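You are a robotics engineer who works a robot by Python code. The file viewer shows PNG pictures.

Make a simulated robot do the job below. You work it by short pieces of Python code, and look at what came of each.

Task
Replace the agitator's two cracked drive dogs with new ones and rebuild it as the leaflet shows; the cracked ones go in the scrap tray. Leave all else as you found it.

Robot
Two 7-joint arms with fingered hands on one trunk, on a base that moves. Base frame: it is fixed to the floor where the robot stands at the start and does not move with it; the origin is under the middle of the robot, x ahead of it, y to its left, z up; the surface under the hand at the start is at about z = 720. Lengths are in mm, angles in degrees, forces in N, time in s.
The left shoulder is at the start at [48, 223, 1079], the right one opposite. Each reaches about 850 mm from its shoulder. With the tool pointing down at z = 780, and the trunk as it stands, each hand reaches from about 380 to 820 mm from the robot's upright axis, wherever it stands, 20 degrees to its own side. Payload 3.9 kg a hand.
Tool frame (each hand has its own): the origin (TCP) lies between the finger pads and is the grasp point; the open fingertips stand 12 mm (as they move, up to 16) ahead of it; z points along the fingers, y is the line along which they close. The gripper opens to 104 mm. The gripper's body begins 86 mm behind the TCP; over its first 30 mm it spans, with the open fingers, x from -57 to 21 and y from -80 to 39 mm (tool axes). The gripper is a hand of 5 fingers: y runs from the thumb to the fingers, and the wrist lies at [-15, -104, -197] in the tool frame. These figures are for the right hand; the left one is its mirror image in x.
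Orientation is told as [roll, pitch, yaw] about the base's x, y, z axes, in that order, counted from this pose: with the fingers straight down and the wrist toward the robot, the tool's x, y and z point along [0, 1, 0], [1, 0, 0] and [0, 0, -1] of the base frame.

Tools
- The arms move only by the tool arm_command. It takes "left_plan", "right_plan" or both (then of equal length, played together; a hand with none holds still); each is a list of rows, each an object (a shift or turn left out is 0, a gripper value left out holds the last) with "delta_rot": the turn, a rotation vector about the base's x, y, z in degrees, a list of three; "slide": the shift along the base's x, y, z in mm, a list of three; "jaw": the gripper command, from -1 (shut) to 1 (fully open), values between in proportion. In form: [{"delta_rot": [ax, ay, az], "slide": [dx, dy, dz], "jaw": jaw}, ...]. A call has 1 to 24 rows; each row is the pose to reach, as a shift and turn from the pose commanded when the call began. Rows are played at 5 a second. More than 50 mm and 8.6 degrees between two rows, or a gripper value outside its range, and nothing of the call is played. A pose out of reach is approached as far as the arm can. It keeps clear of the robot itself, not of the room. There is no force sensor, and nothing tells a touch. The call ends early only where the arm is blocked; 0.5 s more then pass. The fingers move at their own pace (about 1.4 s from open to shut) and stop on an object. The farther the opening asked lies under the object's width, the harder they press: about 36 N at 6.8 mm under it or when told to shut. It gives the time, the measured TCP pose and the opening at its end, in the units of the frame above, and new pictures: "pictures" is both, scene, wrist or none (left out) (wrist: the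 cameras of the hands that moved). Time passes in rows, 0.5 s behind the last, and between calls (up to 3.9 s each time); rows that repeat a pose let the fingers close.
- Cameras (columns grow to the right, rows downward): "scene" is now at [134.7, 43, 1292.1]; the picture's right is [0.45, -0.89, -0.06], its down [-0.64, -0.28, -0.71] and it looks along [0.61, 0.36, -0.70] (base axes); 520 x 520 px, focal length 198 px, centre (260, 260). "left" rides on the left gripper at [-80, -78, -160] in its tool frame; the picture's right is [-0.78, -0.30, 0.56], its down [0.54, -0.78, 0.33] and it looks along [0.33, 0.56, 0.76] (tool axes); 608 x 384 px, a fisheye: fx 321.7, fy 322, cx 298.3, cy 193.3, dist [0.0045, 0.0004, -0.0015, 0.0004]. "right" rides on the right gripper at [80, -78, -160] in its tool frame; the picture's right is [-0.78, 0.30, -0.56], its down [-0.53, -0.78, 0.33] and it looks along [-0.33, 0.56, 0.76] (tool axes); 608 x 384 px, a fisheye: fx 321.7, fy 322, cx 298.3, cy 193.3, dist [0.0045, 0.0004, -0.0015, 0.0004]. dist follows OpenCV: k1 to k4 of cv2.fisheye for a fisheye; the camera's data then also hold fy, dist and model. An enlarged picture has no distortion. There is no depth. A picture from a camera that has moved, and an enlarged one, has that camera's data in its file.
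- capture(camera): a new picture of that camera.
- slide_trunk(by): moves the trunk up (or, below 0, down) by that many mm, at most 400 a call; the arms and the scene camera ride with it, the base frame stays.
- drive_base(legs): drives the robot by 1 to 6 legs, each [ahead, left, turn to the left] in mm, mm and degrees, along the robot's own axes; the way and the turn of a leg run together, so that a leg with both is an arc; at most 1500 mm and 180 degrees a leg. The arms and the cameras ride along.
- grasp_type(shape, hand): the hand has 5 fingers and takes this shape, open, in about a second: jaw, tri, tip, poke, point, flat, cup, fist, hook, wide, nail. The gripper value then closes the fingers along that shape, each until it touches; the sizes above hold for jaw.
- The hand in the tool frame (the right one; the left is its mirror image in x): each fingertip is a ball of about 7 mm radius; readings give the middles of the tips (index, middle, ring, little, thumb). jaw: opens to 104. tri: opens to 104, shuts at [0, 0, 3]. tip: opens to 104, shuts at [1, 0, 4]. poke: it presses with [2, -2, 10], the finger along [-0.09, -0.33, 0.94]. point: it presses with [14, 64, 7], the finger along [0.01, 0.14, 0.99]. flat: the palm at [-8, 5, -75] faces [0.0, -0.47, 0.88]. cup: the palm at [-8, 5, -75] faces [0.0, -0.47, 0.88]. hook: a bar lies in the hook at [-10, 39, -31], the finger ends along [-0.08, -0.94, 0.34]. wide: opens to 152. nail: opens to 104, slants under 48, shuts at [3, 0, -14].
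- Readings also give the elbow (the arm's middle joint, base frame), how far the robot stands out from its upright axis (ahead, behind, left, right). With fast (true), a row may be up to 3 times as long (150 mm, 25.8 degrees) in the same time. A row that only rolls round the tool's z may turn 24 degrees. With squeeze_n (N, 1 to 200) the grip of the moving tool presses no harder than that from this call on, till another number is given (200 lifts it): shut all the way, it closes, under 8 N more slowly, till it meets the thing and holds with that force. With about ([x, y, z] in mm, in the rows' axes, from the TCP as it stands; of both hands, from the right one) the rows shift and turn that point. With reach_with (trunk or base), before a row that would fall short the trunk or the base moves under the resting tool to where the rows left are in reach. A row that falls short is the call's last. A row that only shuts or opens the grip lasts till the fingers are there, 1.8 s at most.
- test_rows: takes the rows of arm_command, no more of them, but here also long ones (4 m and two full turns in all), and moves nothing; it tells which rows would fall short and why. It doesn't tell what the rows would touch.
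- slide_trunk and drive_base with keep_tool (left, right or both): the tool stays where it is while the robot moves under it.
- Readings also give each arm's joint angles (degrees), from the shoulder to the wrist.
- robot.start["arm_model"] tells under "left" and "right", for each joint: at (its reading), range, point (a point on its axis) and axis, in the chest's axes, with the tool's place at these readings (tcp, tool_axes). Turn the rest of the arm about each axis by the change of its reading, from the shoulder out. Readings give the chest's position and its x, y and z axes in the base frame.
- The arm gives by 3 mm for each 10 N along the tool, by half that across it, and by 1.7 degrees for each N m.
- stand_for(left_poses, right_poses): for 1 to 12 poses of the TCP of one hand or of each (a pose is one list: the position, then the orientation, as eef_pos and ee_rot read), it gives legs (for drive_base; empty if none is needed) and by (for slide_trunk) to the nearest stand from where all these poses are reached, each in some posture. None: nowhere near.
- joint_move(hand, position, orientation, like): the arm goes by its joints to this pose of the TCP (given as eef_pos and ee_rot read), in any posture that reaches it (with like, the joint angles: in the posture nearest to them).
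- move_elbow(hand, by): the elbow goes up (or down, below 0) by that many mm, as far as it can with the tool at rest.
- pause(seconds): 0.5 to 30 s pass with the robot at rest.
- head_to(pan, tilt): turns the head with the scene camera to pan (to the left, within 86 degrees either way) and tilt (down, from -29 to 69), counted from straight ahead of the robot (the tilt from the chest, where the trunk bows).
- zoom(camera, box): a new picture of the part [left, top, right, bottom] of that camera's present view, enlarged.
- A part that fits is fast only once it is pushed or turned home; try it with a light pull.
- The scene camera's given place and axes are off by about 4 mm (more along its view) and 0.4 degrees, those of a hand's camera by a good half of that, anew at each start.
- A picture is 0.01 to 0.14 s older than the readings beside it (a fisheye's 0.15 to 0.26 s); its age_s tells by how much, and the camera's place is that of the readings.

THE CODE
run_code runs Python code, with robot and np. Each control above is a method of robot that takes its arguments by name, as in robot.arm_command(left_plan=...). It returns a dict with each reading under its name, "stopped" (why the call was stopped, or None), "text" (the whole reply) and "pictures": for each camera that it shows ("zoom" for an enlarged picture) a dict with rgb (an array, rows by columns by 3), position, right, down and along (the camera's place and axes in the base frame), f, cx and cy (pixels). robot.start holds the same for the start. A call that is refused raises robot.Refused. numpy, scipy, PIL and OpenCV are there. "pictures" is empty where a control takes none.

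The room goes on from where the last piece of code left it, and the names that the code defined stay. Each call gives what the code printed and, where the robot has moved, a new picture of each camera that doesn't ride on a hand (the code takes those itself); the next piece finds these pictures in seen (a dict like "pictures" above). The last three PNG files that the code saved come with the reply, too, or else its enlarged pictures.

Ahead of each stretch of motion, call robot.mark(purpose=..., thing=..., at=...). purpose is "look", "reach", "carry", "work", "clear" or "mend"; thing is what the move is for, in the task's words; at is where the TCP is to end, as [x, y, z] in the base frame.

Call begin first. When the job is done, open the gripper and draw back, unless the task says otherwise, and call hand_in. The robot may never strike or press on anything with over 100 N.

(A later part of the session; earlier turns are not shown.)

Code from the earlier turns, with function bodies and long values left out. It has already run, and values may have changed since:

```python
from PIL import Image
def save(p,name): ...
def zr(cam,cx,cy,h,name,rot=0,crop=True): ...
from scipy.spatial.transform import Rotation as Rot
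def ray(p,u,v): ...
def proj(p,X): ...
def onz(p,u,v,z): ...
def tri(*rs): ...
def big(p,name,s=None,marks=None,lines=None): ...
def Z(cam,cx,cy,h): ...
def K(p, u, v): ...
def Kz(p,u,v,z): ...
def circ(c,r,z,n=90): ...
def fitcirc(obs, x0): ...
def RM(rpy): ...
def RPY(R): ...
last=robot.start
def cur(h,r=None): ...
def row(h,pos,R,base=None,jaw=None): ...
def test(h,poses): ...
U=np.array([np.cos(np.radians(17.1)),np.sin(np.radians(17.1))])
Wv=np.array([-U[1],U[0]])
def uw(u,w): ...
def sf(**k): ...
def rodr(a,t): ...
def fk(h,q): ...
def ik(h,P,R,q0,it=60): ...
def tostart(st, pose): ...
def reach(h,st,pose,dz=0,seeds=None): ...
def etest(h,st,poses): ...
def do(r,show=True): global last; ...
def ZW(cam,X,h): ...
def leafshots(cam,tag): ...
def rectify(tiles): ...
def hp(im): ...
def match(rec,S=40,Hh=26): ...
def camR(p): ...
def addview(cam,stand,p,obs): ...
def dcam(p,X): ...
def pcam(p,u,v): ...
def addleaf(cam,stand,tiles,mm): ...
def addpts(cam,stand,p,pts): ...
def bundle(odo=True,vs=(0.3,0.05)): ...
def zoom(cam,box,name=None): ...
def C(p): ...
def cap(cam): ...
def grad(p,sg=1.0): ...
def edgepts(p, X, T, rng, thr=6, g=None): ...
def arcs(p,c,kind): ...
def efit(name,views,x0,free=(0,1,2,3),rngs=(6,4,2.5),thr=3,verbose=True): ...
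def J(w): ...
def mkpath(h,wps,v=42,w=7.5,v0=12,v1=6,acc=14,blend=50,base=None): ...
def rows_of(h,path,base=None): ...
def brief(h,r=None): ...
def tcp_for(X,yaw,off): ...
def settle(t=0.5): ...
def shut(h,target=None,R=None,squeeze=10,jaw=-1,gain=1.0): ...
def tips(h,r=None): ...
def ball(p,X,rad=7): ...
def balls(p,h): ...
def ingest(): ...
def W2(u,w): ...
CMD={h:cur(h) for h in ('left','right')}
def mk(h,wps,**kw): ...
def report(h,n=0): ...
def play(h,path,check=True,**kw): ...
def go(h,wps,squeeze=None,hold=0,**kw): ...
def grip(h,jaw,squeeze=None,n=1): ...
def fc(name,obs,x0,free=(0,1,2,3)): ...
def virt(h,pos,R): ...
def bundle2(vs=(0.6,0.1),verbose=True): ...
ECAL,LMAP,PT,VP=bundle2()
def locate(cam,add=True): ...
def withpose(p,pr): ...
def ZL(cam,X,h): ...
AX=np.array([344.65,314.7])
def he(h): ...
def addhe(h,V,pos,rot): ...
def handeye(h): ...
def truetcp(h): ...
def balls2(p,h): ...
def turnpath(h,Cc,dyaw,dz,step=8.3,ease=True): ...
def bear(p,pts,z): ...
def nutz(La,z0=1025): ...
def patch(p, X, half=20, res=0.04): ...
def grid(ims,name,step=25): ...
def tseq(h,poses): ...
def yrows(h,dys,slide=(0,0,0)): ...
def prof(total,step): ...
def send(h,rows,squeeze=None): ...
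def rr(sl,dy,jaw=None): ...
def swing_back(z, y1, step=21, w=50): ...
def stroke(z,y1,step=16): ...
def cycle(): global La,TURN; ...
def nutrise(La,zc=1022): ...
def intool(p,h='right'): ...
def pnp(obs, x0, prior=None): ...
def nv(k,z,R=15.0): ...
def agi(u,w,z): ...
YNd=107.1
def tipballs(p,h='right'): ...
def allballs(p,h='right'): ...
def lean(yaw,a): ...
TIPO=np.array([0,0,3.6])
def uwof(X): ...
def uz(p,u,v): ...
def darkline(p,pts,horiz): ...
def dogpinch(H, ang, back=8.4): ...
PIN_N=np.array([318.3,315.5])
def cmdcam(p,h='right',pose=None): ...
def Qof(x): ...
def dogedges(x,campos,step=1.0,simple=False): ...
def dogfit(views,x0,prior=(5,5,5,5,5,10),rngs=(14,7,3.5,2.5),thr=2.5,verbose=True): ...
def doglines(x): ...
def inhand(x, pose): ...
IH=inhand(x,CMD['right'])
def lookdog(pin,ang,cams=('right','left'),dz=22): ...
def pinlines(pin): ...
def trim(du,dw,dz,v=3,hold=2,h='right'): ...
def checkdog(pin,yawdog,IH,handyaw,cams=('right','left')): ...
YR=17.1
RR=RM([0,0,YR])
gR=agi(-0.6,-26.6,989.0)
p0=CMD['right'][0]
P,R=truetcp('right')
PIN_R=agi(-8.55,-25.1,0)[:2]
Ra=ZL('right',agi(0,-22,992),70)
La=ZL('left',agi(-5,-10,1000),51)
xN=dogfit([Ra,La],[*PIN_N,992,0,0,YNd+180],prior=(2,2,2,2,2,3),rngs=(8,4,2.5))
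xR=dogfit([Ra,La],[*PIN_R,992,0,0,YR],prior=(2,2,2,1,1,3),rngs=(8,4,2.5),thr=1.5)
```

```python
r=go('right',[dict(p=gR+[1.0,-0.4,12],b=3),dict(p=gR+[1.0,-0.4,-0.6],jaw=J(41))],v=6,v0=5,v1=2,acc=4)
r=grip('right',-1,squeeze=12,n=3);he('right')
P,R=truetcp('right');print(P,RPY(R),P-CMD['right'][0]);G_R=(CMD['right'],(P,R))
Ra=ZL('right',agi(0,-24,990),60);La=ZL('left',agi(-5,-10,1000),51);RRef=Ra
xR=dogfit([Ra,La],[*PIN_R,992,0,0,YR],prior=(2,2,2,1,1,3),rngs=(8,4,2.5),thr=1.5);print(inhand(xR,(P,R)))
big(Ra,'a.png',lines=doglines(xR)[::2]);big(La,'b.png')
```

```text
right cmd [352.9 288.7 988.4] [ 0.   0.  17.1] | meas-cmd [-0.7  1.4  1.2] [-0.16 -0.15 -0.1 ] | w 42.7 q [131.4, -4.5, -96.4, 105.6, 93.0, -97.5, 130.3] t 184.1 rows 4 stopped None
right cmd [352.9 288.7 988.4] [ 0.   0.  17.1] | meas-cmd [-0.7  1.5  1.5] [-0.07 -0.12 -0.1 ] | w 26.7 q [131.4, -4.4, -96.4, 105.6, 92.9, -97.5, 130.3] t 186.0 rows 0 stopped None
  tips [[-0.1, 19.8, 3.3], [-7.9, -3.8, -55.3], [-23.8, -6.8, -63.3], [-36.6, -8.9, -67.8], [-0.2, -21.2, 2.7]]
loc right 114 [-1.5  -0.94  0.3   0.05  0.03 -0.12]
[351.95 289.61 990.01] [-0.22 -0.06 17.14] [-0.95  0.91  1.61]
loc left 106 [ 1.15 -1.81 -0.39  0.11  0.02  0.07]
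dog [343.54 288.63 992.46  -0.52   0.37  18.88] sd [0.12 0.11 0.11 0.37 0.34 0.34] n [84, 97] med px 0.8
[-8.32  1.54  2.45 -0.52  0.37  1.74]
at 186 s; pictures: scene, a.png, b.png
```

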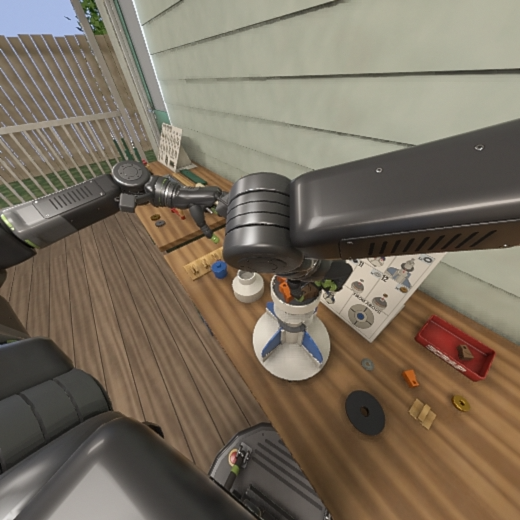

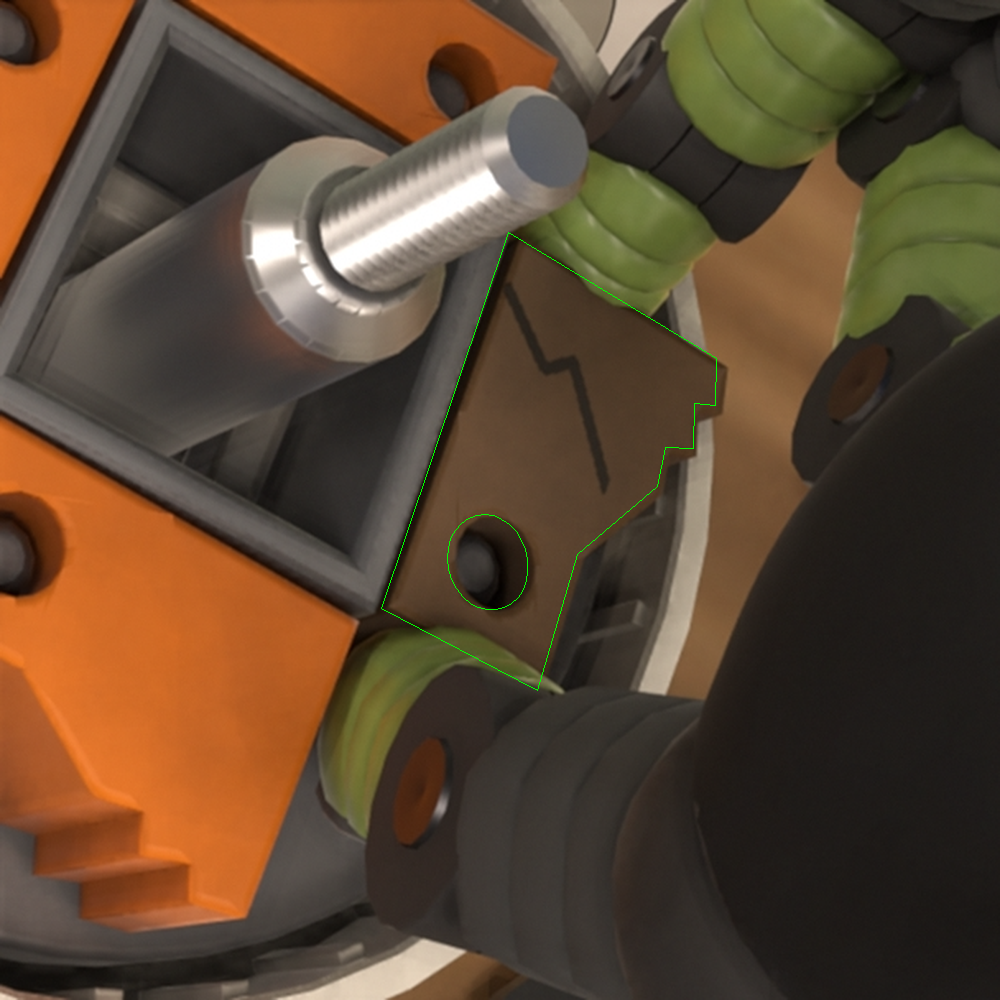

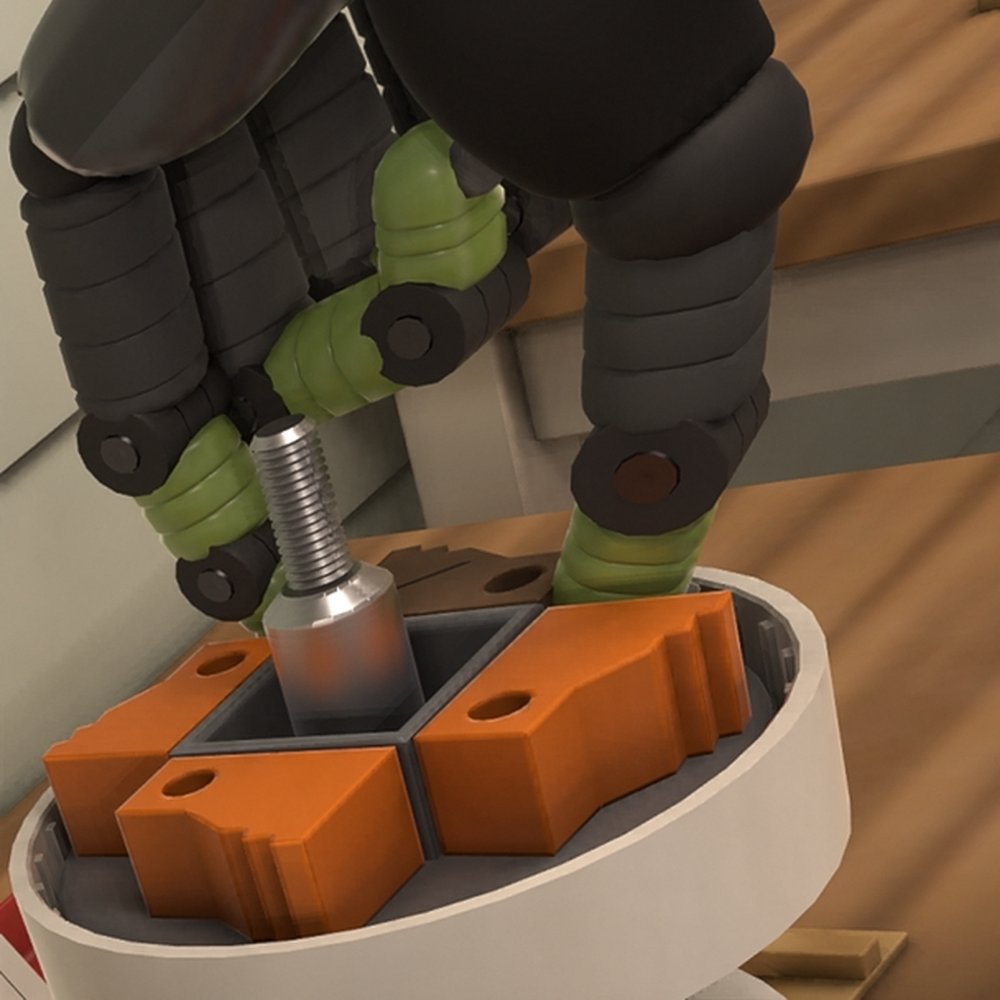

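```python
t2=uw(741,-58)
robot.mark(purpose='carry',thing='cracked drive dog (right)',at=[*t2,741])
p0=CMD['right'][0];m=p0[:2]+0.55*(uw(741,-90)-p0[:2])
r=go('right',[dict(p=p0+[0,0.5,20],v=6,b=0),dict(p=p0+[0,0,58],b=25),dict(p=[*m,1020],yaw=38,b=110),dict(p=[*t2,850],yaw=50,b=55),dict(p=[*t2,758],b=0),dict(p=[*t2,740.2],v=7)],v0=4,v1=3,acc=10,v=47);he('right')
print(r['right_fingertips'])
Ra=ZW('right',CMD['right'][0],130);big(C(Ra),'a.png')
S7=ZL('scene',agi(0,-15,985),22);big(S7,'b.png');L7=ZL('left',agi(0,-15,985),51);big(L7,'c.png')
```

```text
right cmd [725.3  162.45 740.2 ] [ 0.  0. 50.] | meas-cmd [-0.5  -1.05  1.1 ] [ 0.08 -0.06  0.  ] | w 27.9 q [96.1, 53.6, -114.1, 98.9, 49.6, -40.1, 60.7] t 190.9 rows 22 stopped None
[[-0.1, 19.8, 3.3], [-7.9, -1.7, -58.9], [-24.9, -5.2, -66.3], [-36.5, -5.5, -71.0], [-0.6, -20.3, 1.8]]
loc scene 127 [ 0.14  0.11 -0.07 -0.03 -0.01  0.  ]
loc left 106 [ 1.34 -2.23 -0.45  0.09  0.01  0.08]
at 191 s; pictures: scene, a.png, b.png, c.png
```

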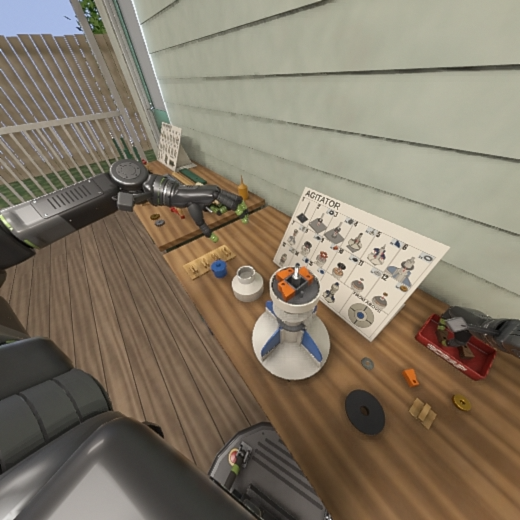

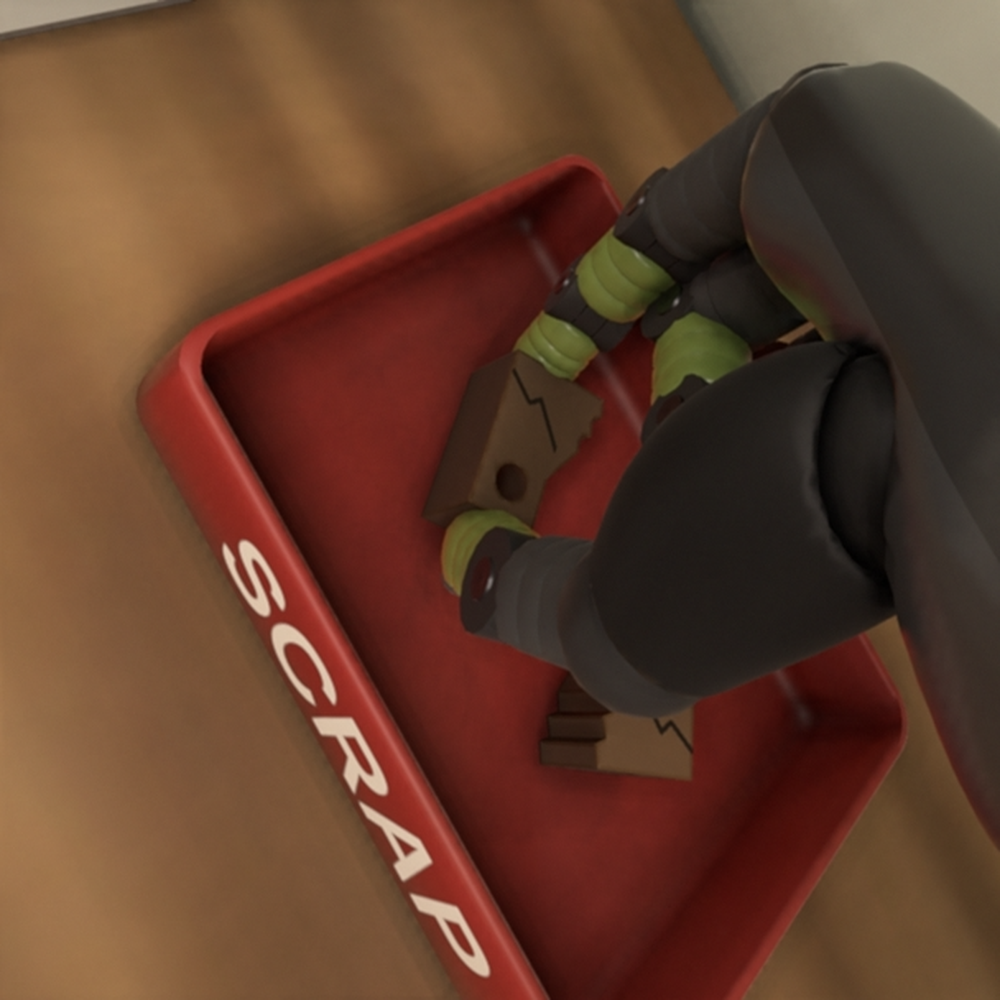

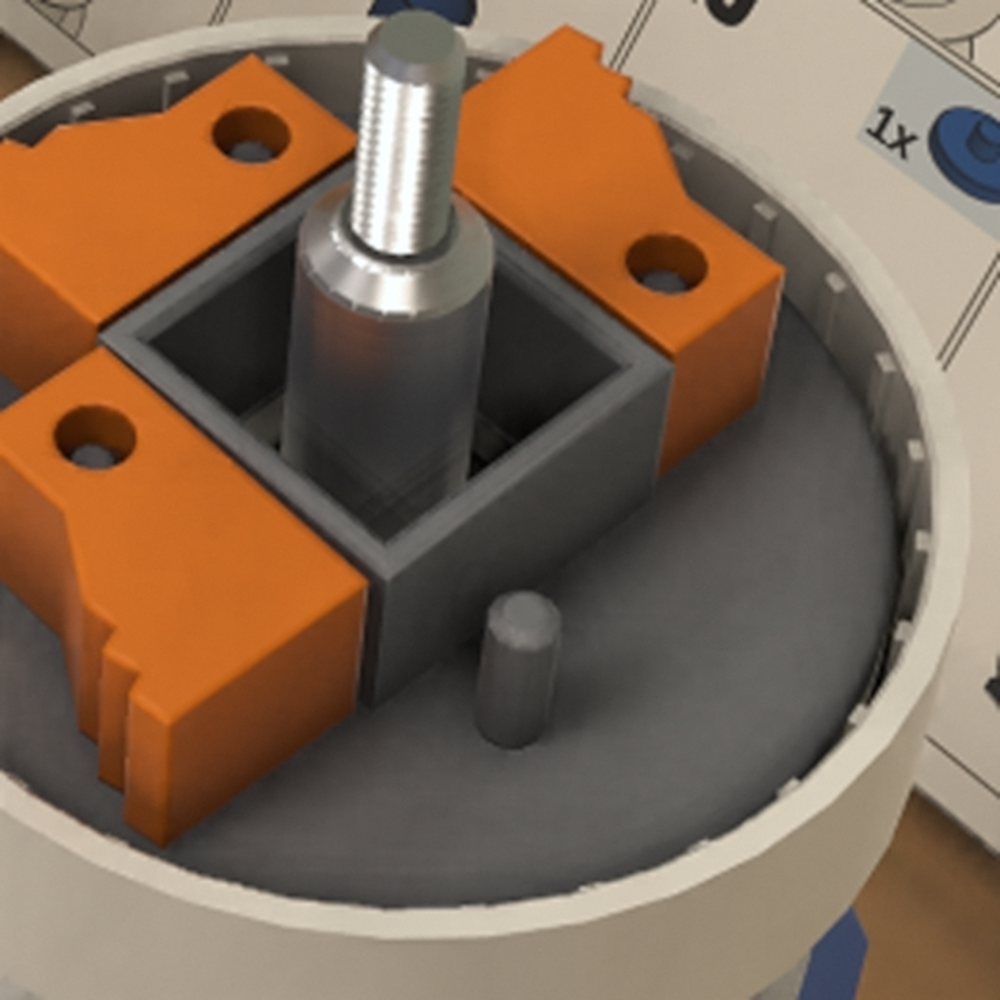

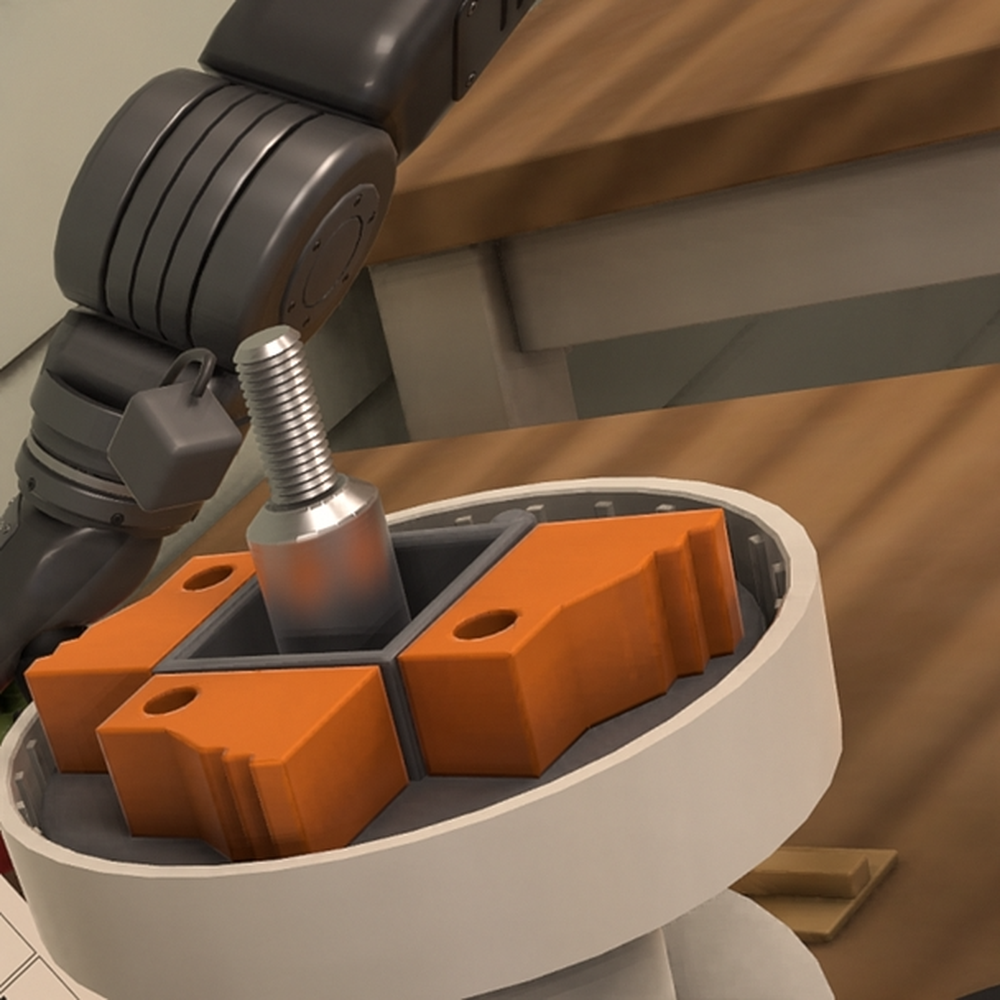

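```python
X,e=tri(K(S7,526,609),K(L7,513,516));print(X,e)
Xa=Kz(S7,526,609,988.9);Xb=Kz(S7,513,720,973.6);print(Xa,Xb,(Xa[:2]-AX)@U,(Xa[:2]-AX)@Wv, 'stud',Kz(S7,415,38,1029.7))
robot.mark(purpose='clear',thing='cracked drive dog (right)',at=[*t2,800])
r=grip('right',J(41))
Y1=77.6;R1_=RM([0,0,Y1]);b1=np.array([*dogpinch(PT['H'],Y1,8.7),732.8]);g1=b1-R1_@(TIPO+[0,1.0,0])
robot.mark(purpose='reach',thing='new drive dog (near)',at=g1.tolist())
p0=CMD['right'][0]
r=go('right',[dict(p=p0+[0,0,68],b=35),dict(p=g1+[0,0,72],R=R1_,jaw=J(46),b=35),dict(p=g1+[0,0,22])],v0=8,v1=2,acc=9,v=42,hold=1);he('right')
Ra=ZW('right',b1+[0,0,5],56);pc=cmdcam(Ra)
x1=dogfit([pc],[*PT['H'][:2],738.5,0,0,Y1],prior=(5,5,3,.3,.3,5),rngs=(25,14,7,3.5,2.5))
big(pc,'a.png',lines=doglines(x1))
```

```text
[343.09 288.06 988.98] [0.2753447607895882, 0.27534476078951825]
[343.39 288.32 988.9 ] [343.62 288.18 973.6 ] -8.960120945368026 -24.838795097317167 stud [ 344.62  314.95 1029.7 ]
right cmd [725.3  162.45 740.2 ] [ 0.  0. 50.] | meas-cmd [-0.5  -1.25  1.2 ] [ 0.08 -0.06  0.  ] | w 40.9 q [96.1, 53.6, -114.1, 98.9, 49.6, -40.1, 60.7] t 192.5 rows 0 stopped None
  tips [[-1.5, 27.6, 4.0], [-7.8, -3.9, -48.1], [-24.6, -6.3, -56.6], [-36.1, -7.7, -63.7], [0.1, -27.9, 2.9]]
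right cmd [568.3  118.34 758.4 ] [ 0.   0.  77.6] | meas-cmd [ 0.   -2.44  1.8 ] [-0.22 -0.05 -0.2 ] | w 43.7 q [97.1, 64.2, -116.2, 127.0, 45.1, -39.8, 47.1] t 194.9 rows 11 stopped None
dog [564.03 113.41 734.54   0.31  -1.07  77.3 ] sd [0.17 0.1  0.34 0.21 0.18 0.14] n [192] med px 0.26
at 195 s; pictures: scene, a.png
```

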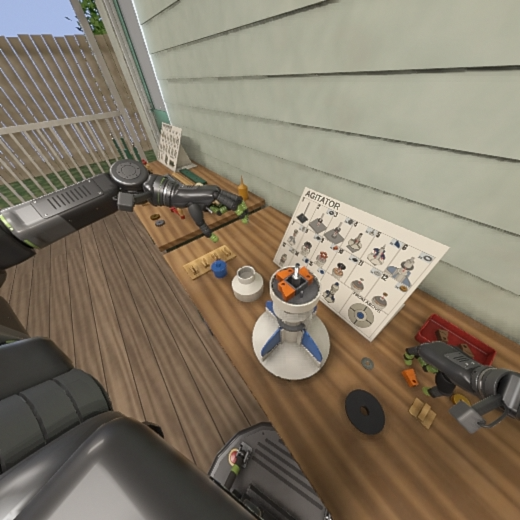

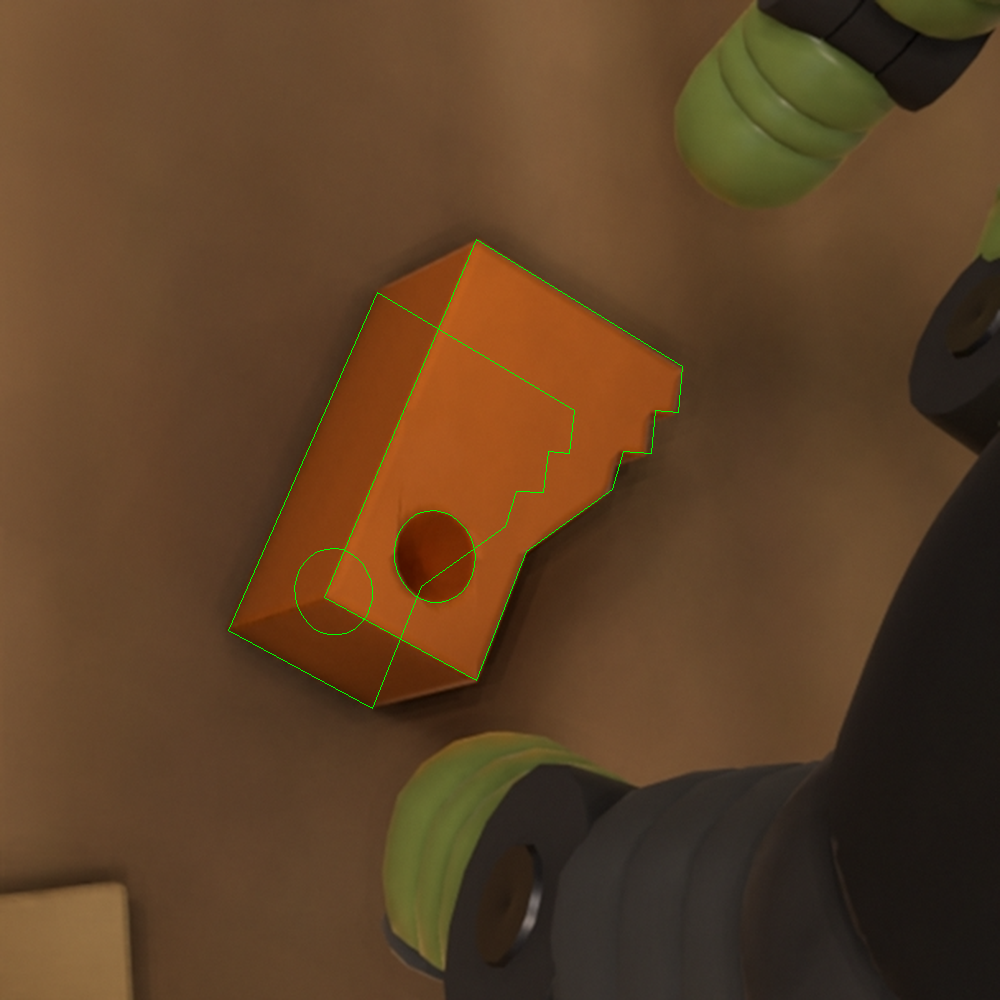

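```python
PIN_R=np.array([343.4,288.1])
R1_=RM([0,0,x1[5]]);g1=np.array([*dogpinch(x1[:3],x1[5],8.7),729.6])-R1_@(TIPO+[0,1.0,0]);print(g1)
r=go('right',[dict(p=g1+[0,0,16],R=R1_,b=4),dict(p=g1,jaw=J(42))],v=7,v0=6,v1=2,acc=4,hold=1)
Ra=ZW('right',g1,56);pc=cmdcam(Ra)
x=dogfit([pc],x1+[0,0,2,0,0,0],prior=(5,5,3,.3,.3,5),rngs=(25,14,7,3.5,2.5));print(inhand(x,CMD['right']))
big(pc,'a.png',lines=doglines(x))
```

```text
[567.45 120.84 733.2 ]
right cmd [567.45 120.84 733.2 ] [ 0.   0.  77.3] | meas-cmd [-0.05 -1.64  1.7 ] [-0.22 -0.05  0.1 ] | w 40.7 q [92.2, 62.4, -115.6, 124.6, 39.6, -38.3, 50.1] t 196.3 rows 6 stopped None
dog [564.91 112.9  738.25   0.05  -1.48  77.02] sd [0.18 0.1  0.3  0.23 0.18 0.16] n [190] med px 0.47
[ -8.3    0.73   5.05   0.05  -1.48 359.72]
at 196 s; pictures: scene, a.png
```

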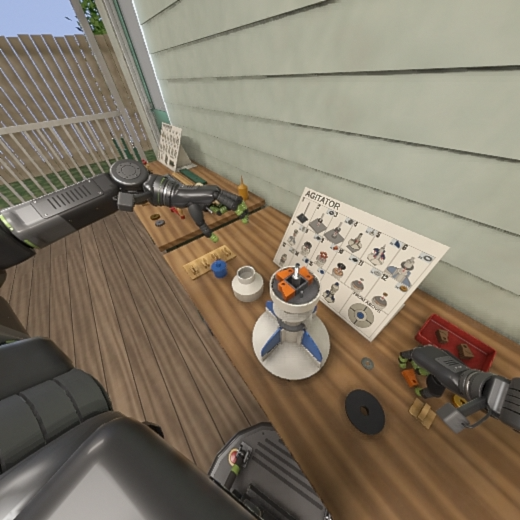

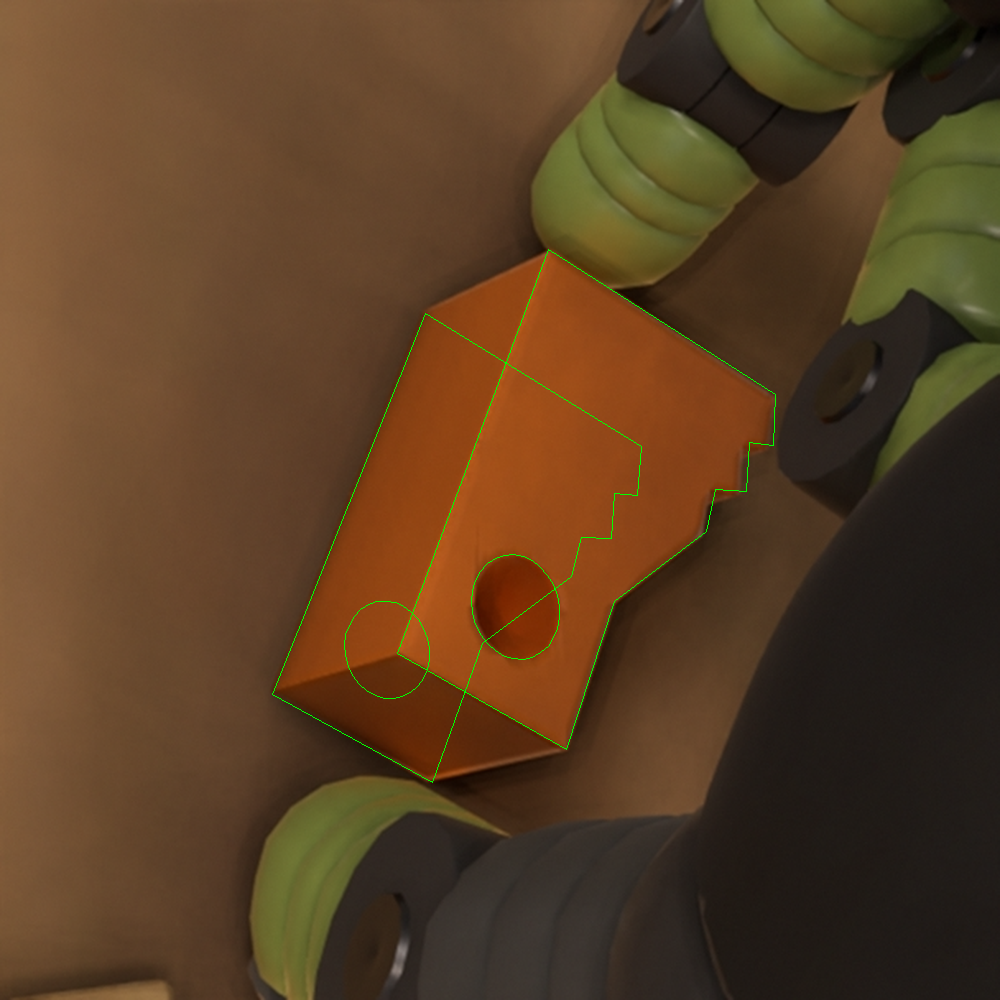

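```python
Qz=Rot.from_euler('z',77.3,degrees=True).as_matrix()
r=go('right',[dict(p=CMD['right'][0]+Qz@[0,-0.9,1.3])],v=3,v0=3,v1=3)
r=grip('right',-1,squeeze=12,n=3);he('right')
Ra=ZW('right',CMD['right'][0],56);pc=cmdcam(Ra)
x=dogfit([pc],x,prior=(5,5,5,1,1,5),rngs=(20,10,5,2.5));IH=inhand(x,CMD['right']);print(IH)
assert 25<last['right_gripper_width']<33 and abs(IH[1]-1.5)<1.5
Qz=Rot.from_euler('z',YR,degrees=True).as_matrix()
sR=np.array([*PIN_R,992.0])-Qz@IH[:3]+[0.9,-0.8,0];print(sR)
robot.mark(purpose='carry',thing='new drive dog (near)',at=sR.tolist())
p0=CMD['right'][0];m=p0[:2]+0.5*(sR[:2]-p0[:2]);out=np.array([*-Wv,0])
r=go('right',[dict(p=p0+[0,0,90],b=60),dict(p=[*m,1050],yaw=45,b=90),dict(p=sR+[0,0,72]+2*out,R=RR,b=22),dict(p=sR+[0,0,42]+out,b=0),dict(p=sR+[0,0,22]+0.7*out,v=8)],v0=8,v1=2,acc=10,v=47,hold=2);he('right')
x,Vw=checkdog(PIN_R,YR,IH,YR,cams=('right','left','scene'))
```

```text
right cmd [568.33 120.64 734.5 ] [ 0.   0.  77.3] | meas-cmd [-0.73 -1.84  0.  ] [-0.2   0.04  0.1 ] | w 40.7 q [92.9, 62.3, -116.6, 124.3, 39.8, -37.7, 50.2] t 197.1 rows 1 stopped None
right cmd [568.33 120.64 734.5 ] [ 0.   0.  77.3] | meas-cmd [-0.13 -0.54 -0.5 ] [-0.22 -0.05  0.1 ] | w 27.3 q [92.8, 62.1, -116.5, 124.1, 39.6, -37.7, 50.3] t 199.8 rows 0 stopped None
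  tips [[0.6, 21.1, 3.9], [-8.3, -2.8, -58.1], [-25.1, -4.7, -65.0], [-36.9, -4.7, -71.5], [-0.1, -20.3, 3.3]]
dog [564.62 113.79 738.51  -0.05  -1.3   78.11] sd [0.25 0.15 0.44 0.29 0.17 0.19] n [165] med px 0.4
[-7.5   2.11  4.01 -0.05 -1.3   0.81]
[352.09 287.49 987.99]
right cmd [ 352.29  286.82 1009.99] [ 0.   0.  17.1] | meas-cmd [0.11 1.08 0.41] [-0.03  0.1   0.5 ] | w 27.6 q [134.3, -3.5, -95.2, 104.7, 95.6, -97.7, 127.9] t 204.7 rows 20 stopped None
loc right 123 [-1.64 -0.65 -0.19  0.04  0.18 -0.06]
tcp [ 351.15  287.53 1011.13] [-1.14  0.71  1.14]
loc left 106 [ 1.27 -1.95 -0.44  0.1   0.02  0.07]
loc scene 44 [-0.69  0.1  -0.57  0.02  0.05 -0.03]
dog [ 343.15  288.28 1015.71    0.18    0.52   15.94] sd [0.04 0.03 0.04 0.18 0.19 0.13] n [156, 135, 113] med px 0.57
hole bottom [342.99 288.33 997.71] off u,w -0.33 0.34
at 205 s; pictures: scene, a.png, b.png, c.png
```

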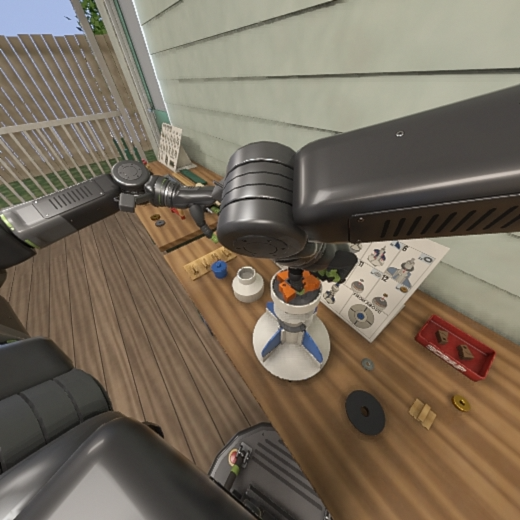

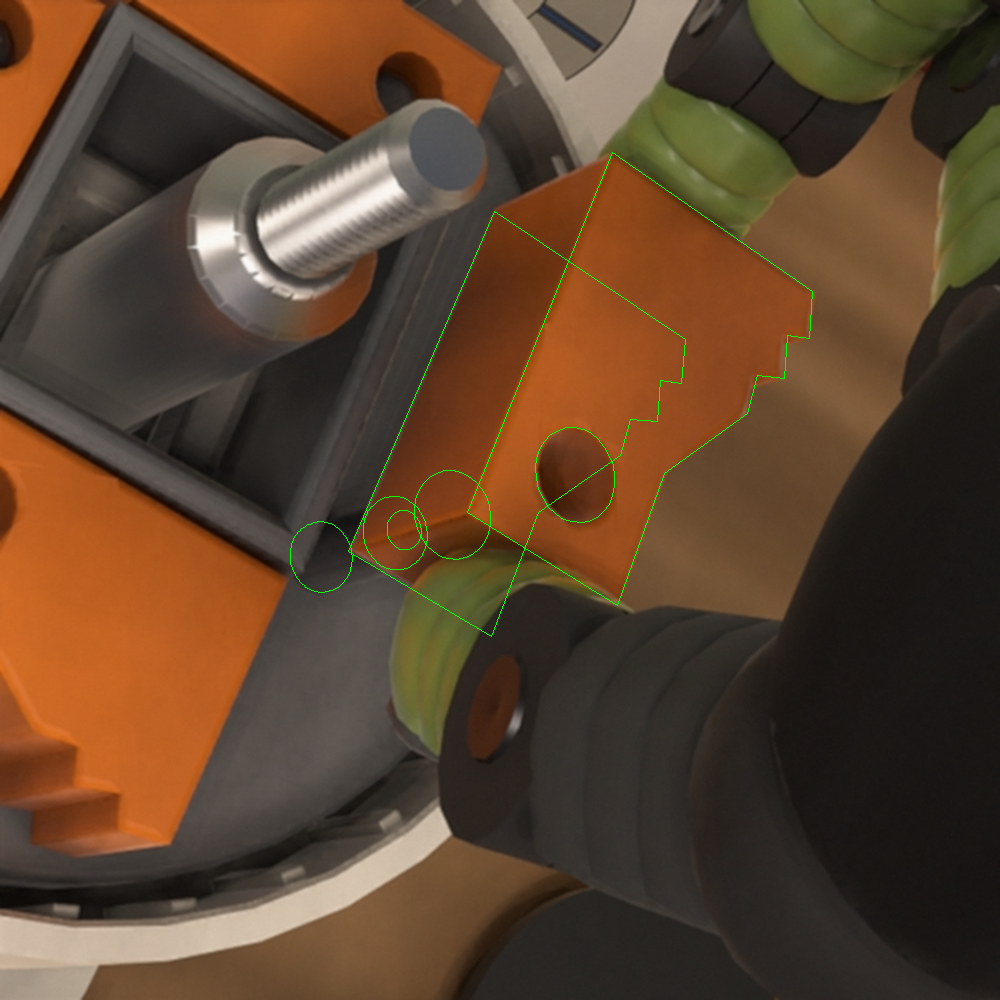

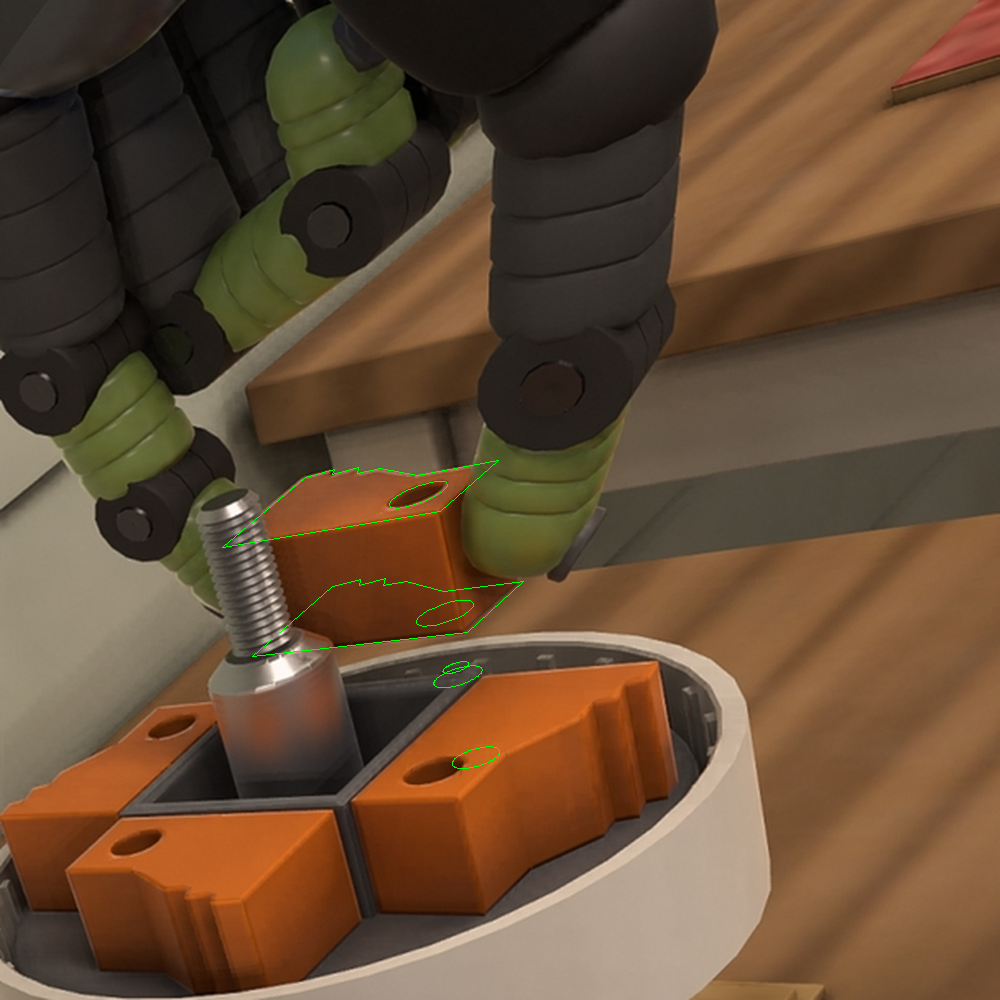

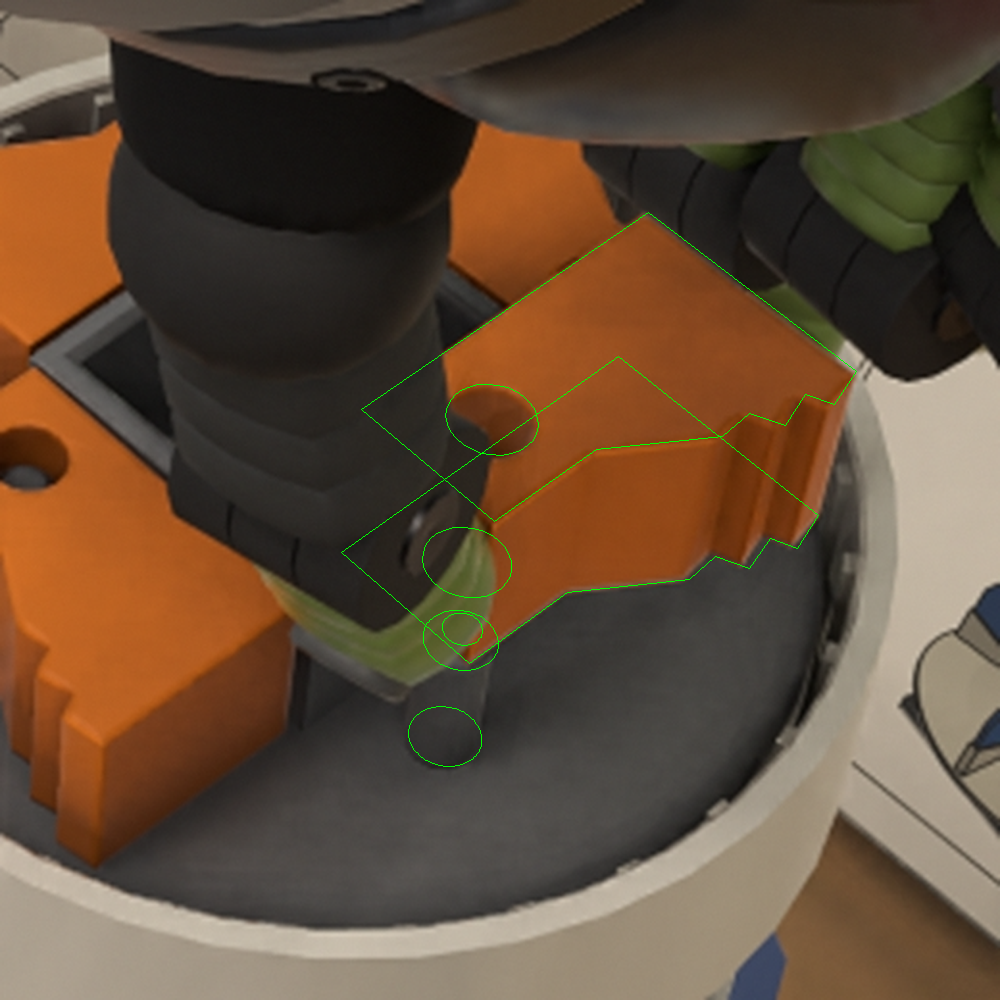

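```python
r=go('right',[dict(p=CMD['right'][0]+np.array([*(0.3*U-0.35*Wv),-7.3]),yaw=YR+0.8)],v=3,v0=3,v1=2,acc=3,hold=2)
x,Vw=checkdog(PIN_R,YR,IH,YR+0.8,cams=('right','scene','left'))
Image.open('b.png').save('c.png')
```

```text
right cmd [ 352.68  286.57 1002.69] [ 0.   0.  17.9] | meas-cmd [-1.88 -1.27  0.61] [-0.32  0.    0.2 ] | w 27.7 q [133.7, -3.6, -95.7, 105.8, 94.8, -97.0, 128.5] t 205.8 rows 5 stopped None
loc right 118 [-2.41  0.25 -0.04  0.11  0.11  0.  ]
tcp [ 350.53  286.86 1004.  ] [-2.15  0.29  1.31]
loc scene 38 [-0.89  0.01 -0.55  0.03  0.07 -0.03]
loc left 106 [ 1.58 -1.49 -0.22  0.08  0.07  0.07]
dog [ 343.42  287.06 1007.3     0.12    0.02   17.04] sd [0.05 0.03 0.06 0.2  0.24 0.15] n [160, 77, 77] med px 0.6
hole bottom [343.41 287.09 989.3 ] off u,w -0.28 -0.97
at 206 s; pictures: scene, a.png, b.png, c.png
```

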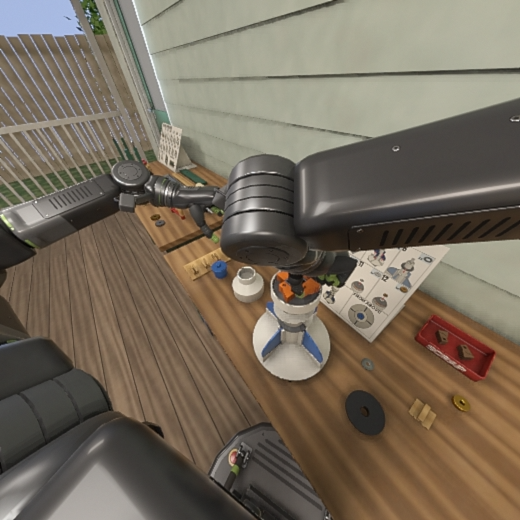

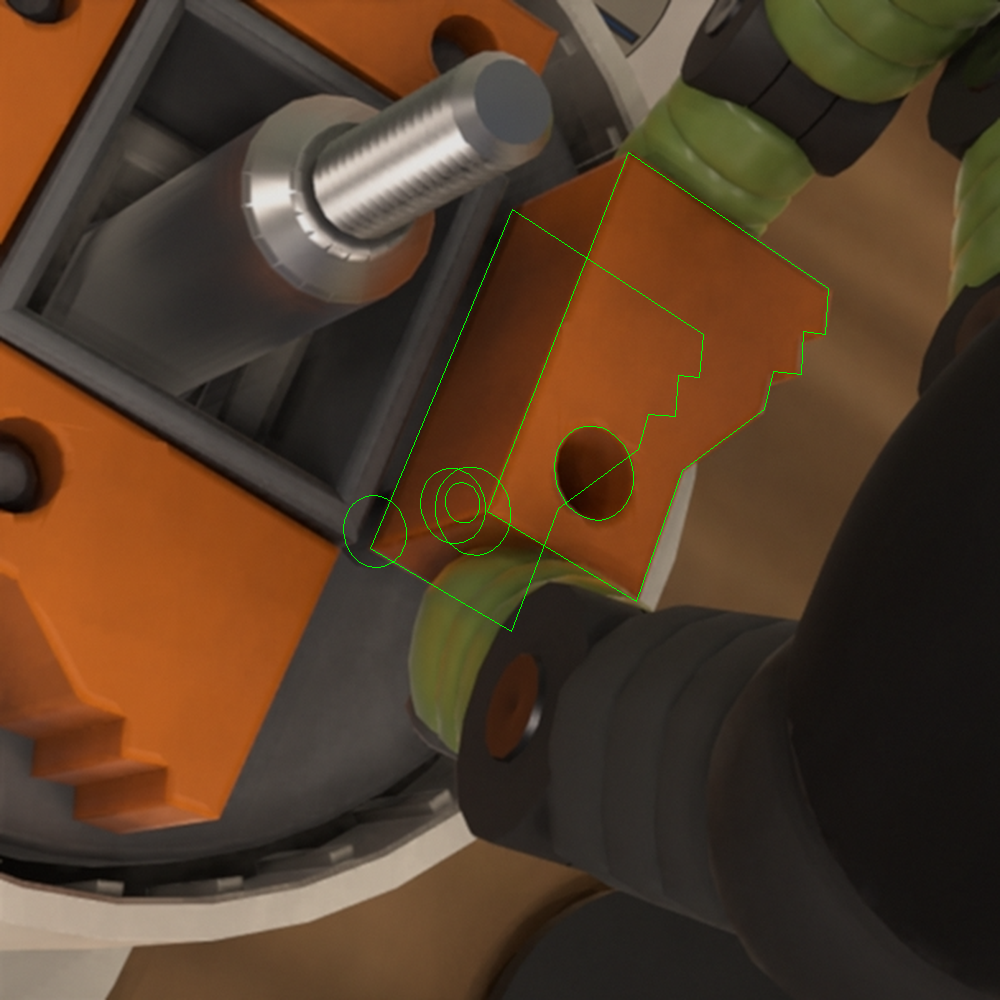

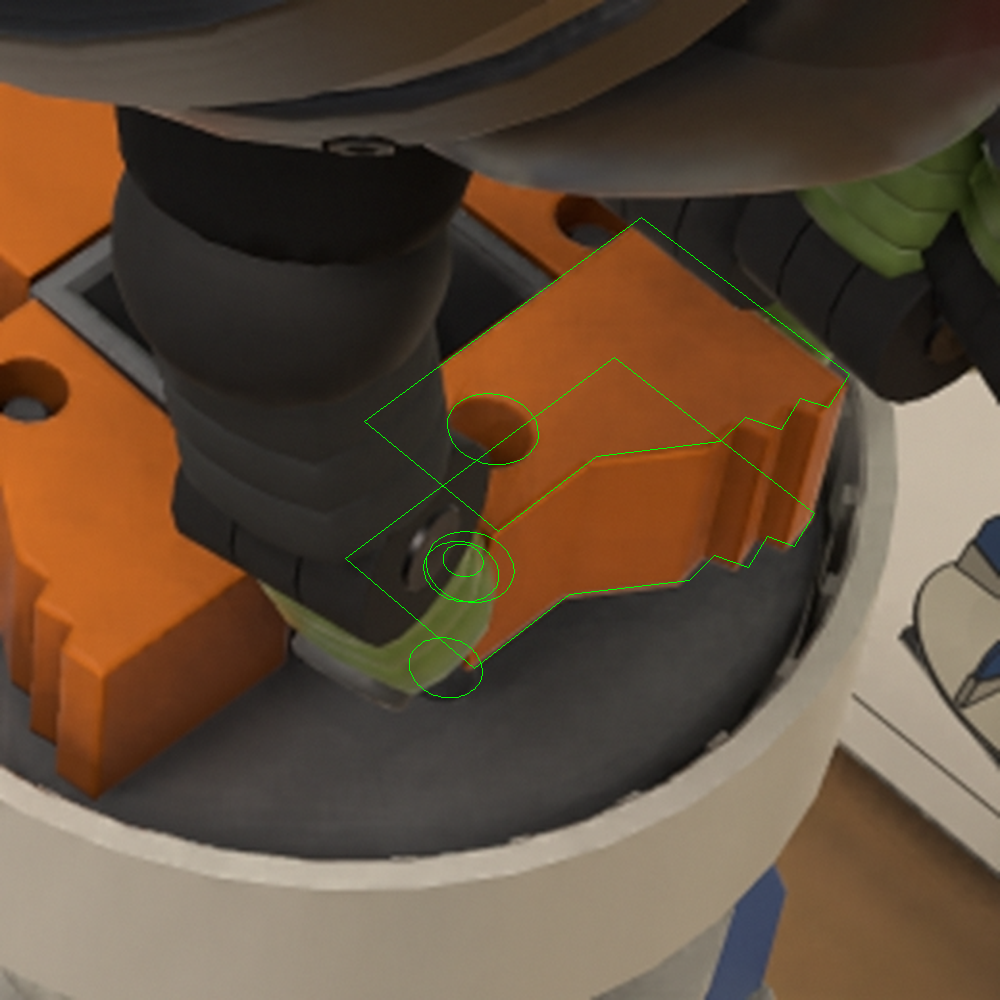

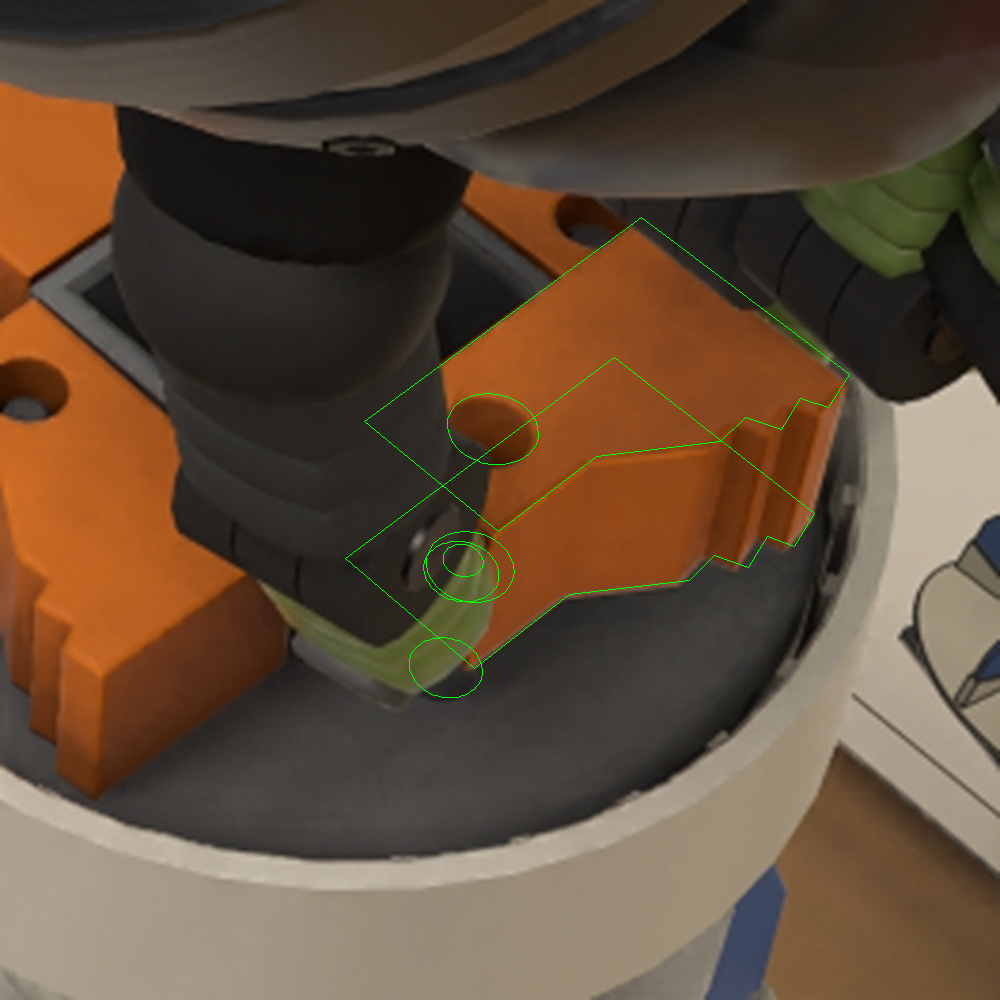

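```python
trim(0.3,0.8,-0.5,v=2,hold=1)
x,Vw=checkdog(PIN_R,YR,IH,YR+0.8)
print(x)
```

```text
right cmd [ 352.73  287.43 1002.19] [ 0.   0.  17.9] | meas-cmd [-1.13  0.77 -0.69] [-0.32  0.    0.2 ] | w 27.6 q [133.5, -3.7, -95.9, 105.5, 94.6, -97.0, 128.4] t 206.7 rows 2 stopped None
loc right 118 [-1.95 -1.32 -0.63  0.12  0.07  0.  ]
tcp [ 351.05  287.69 1002.28] [-1.68  0.26  0.09]
loc left 106 [ 1.2  -1.81 -0.47  0.1   0.02  0.06]
dog [ 343.08  288.43 1007.2    -0.44    0.2    16.7 ] sd [0.07 0.05 0.09 0.19 0.22 0.16] n [154, 111] med px 0.42
hole bottom [343.01 288.3  989.2 ] off u,w -0.31 0.3
[ 343.08  288.43 1007.2    -0.44    0.2    16.7 ]
at 207 s; pictures: scene, a.png, b.png
```

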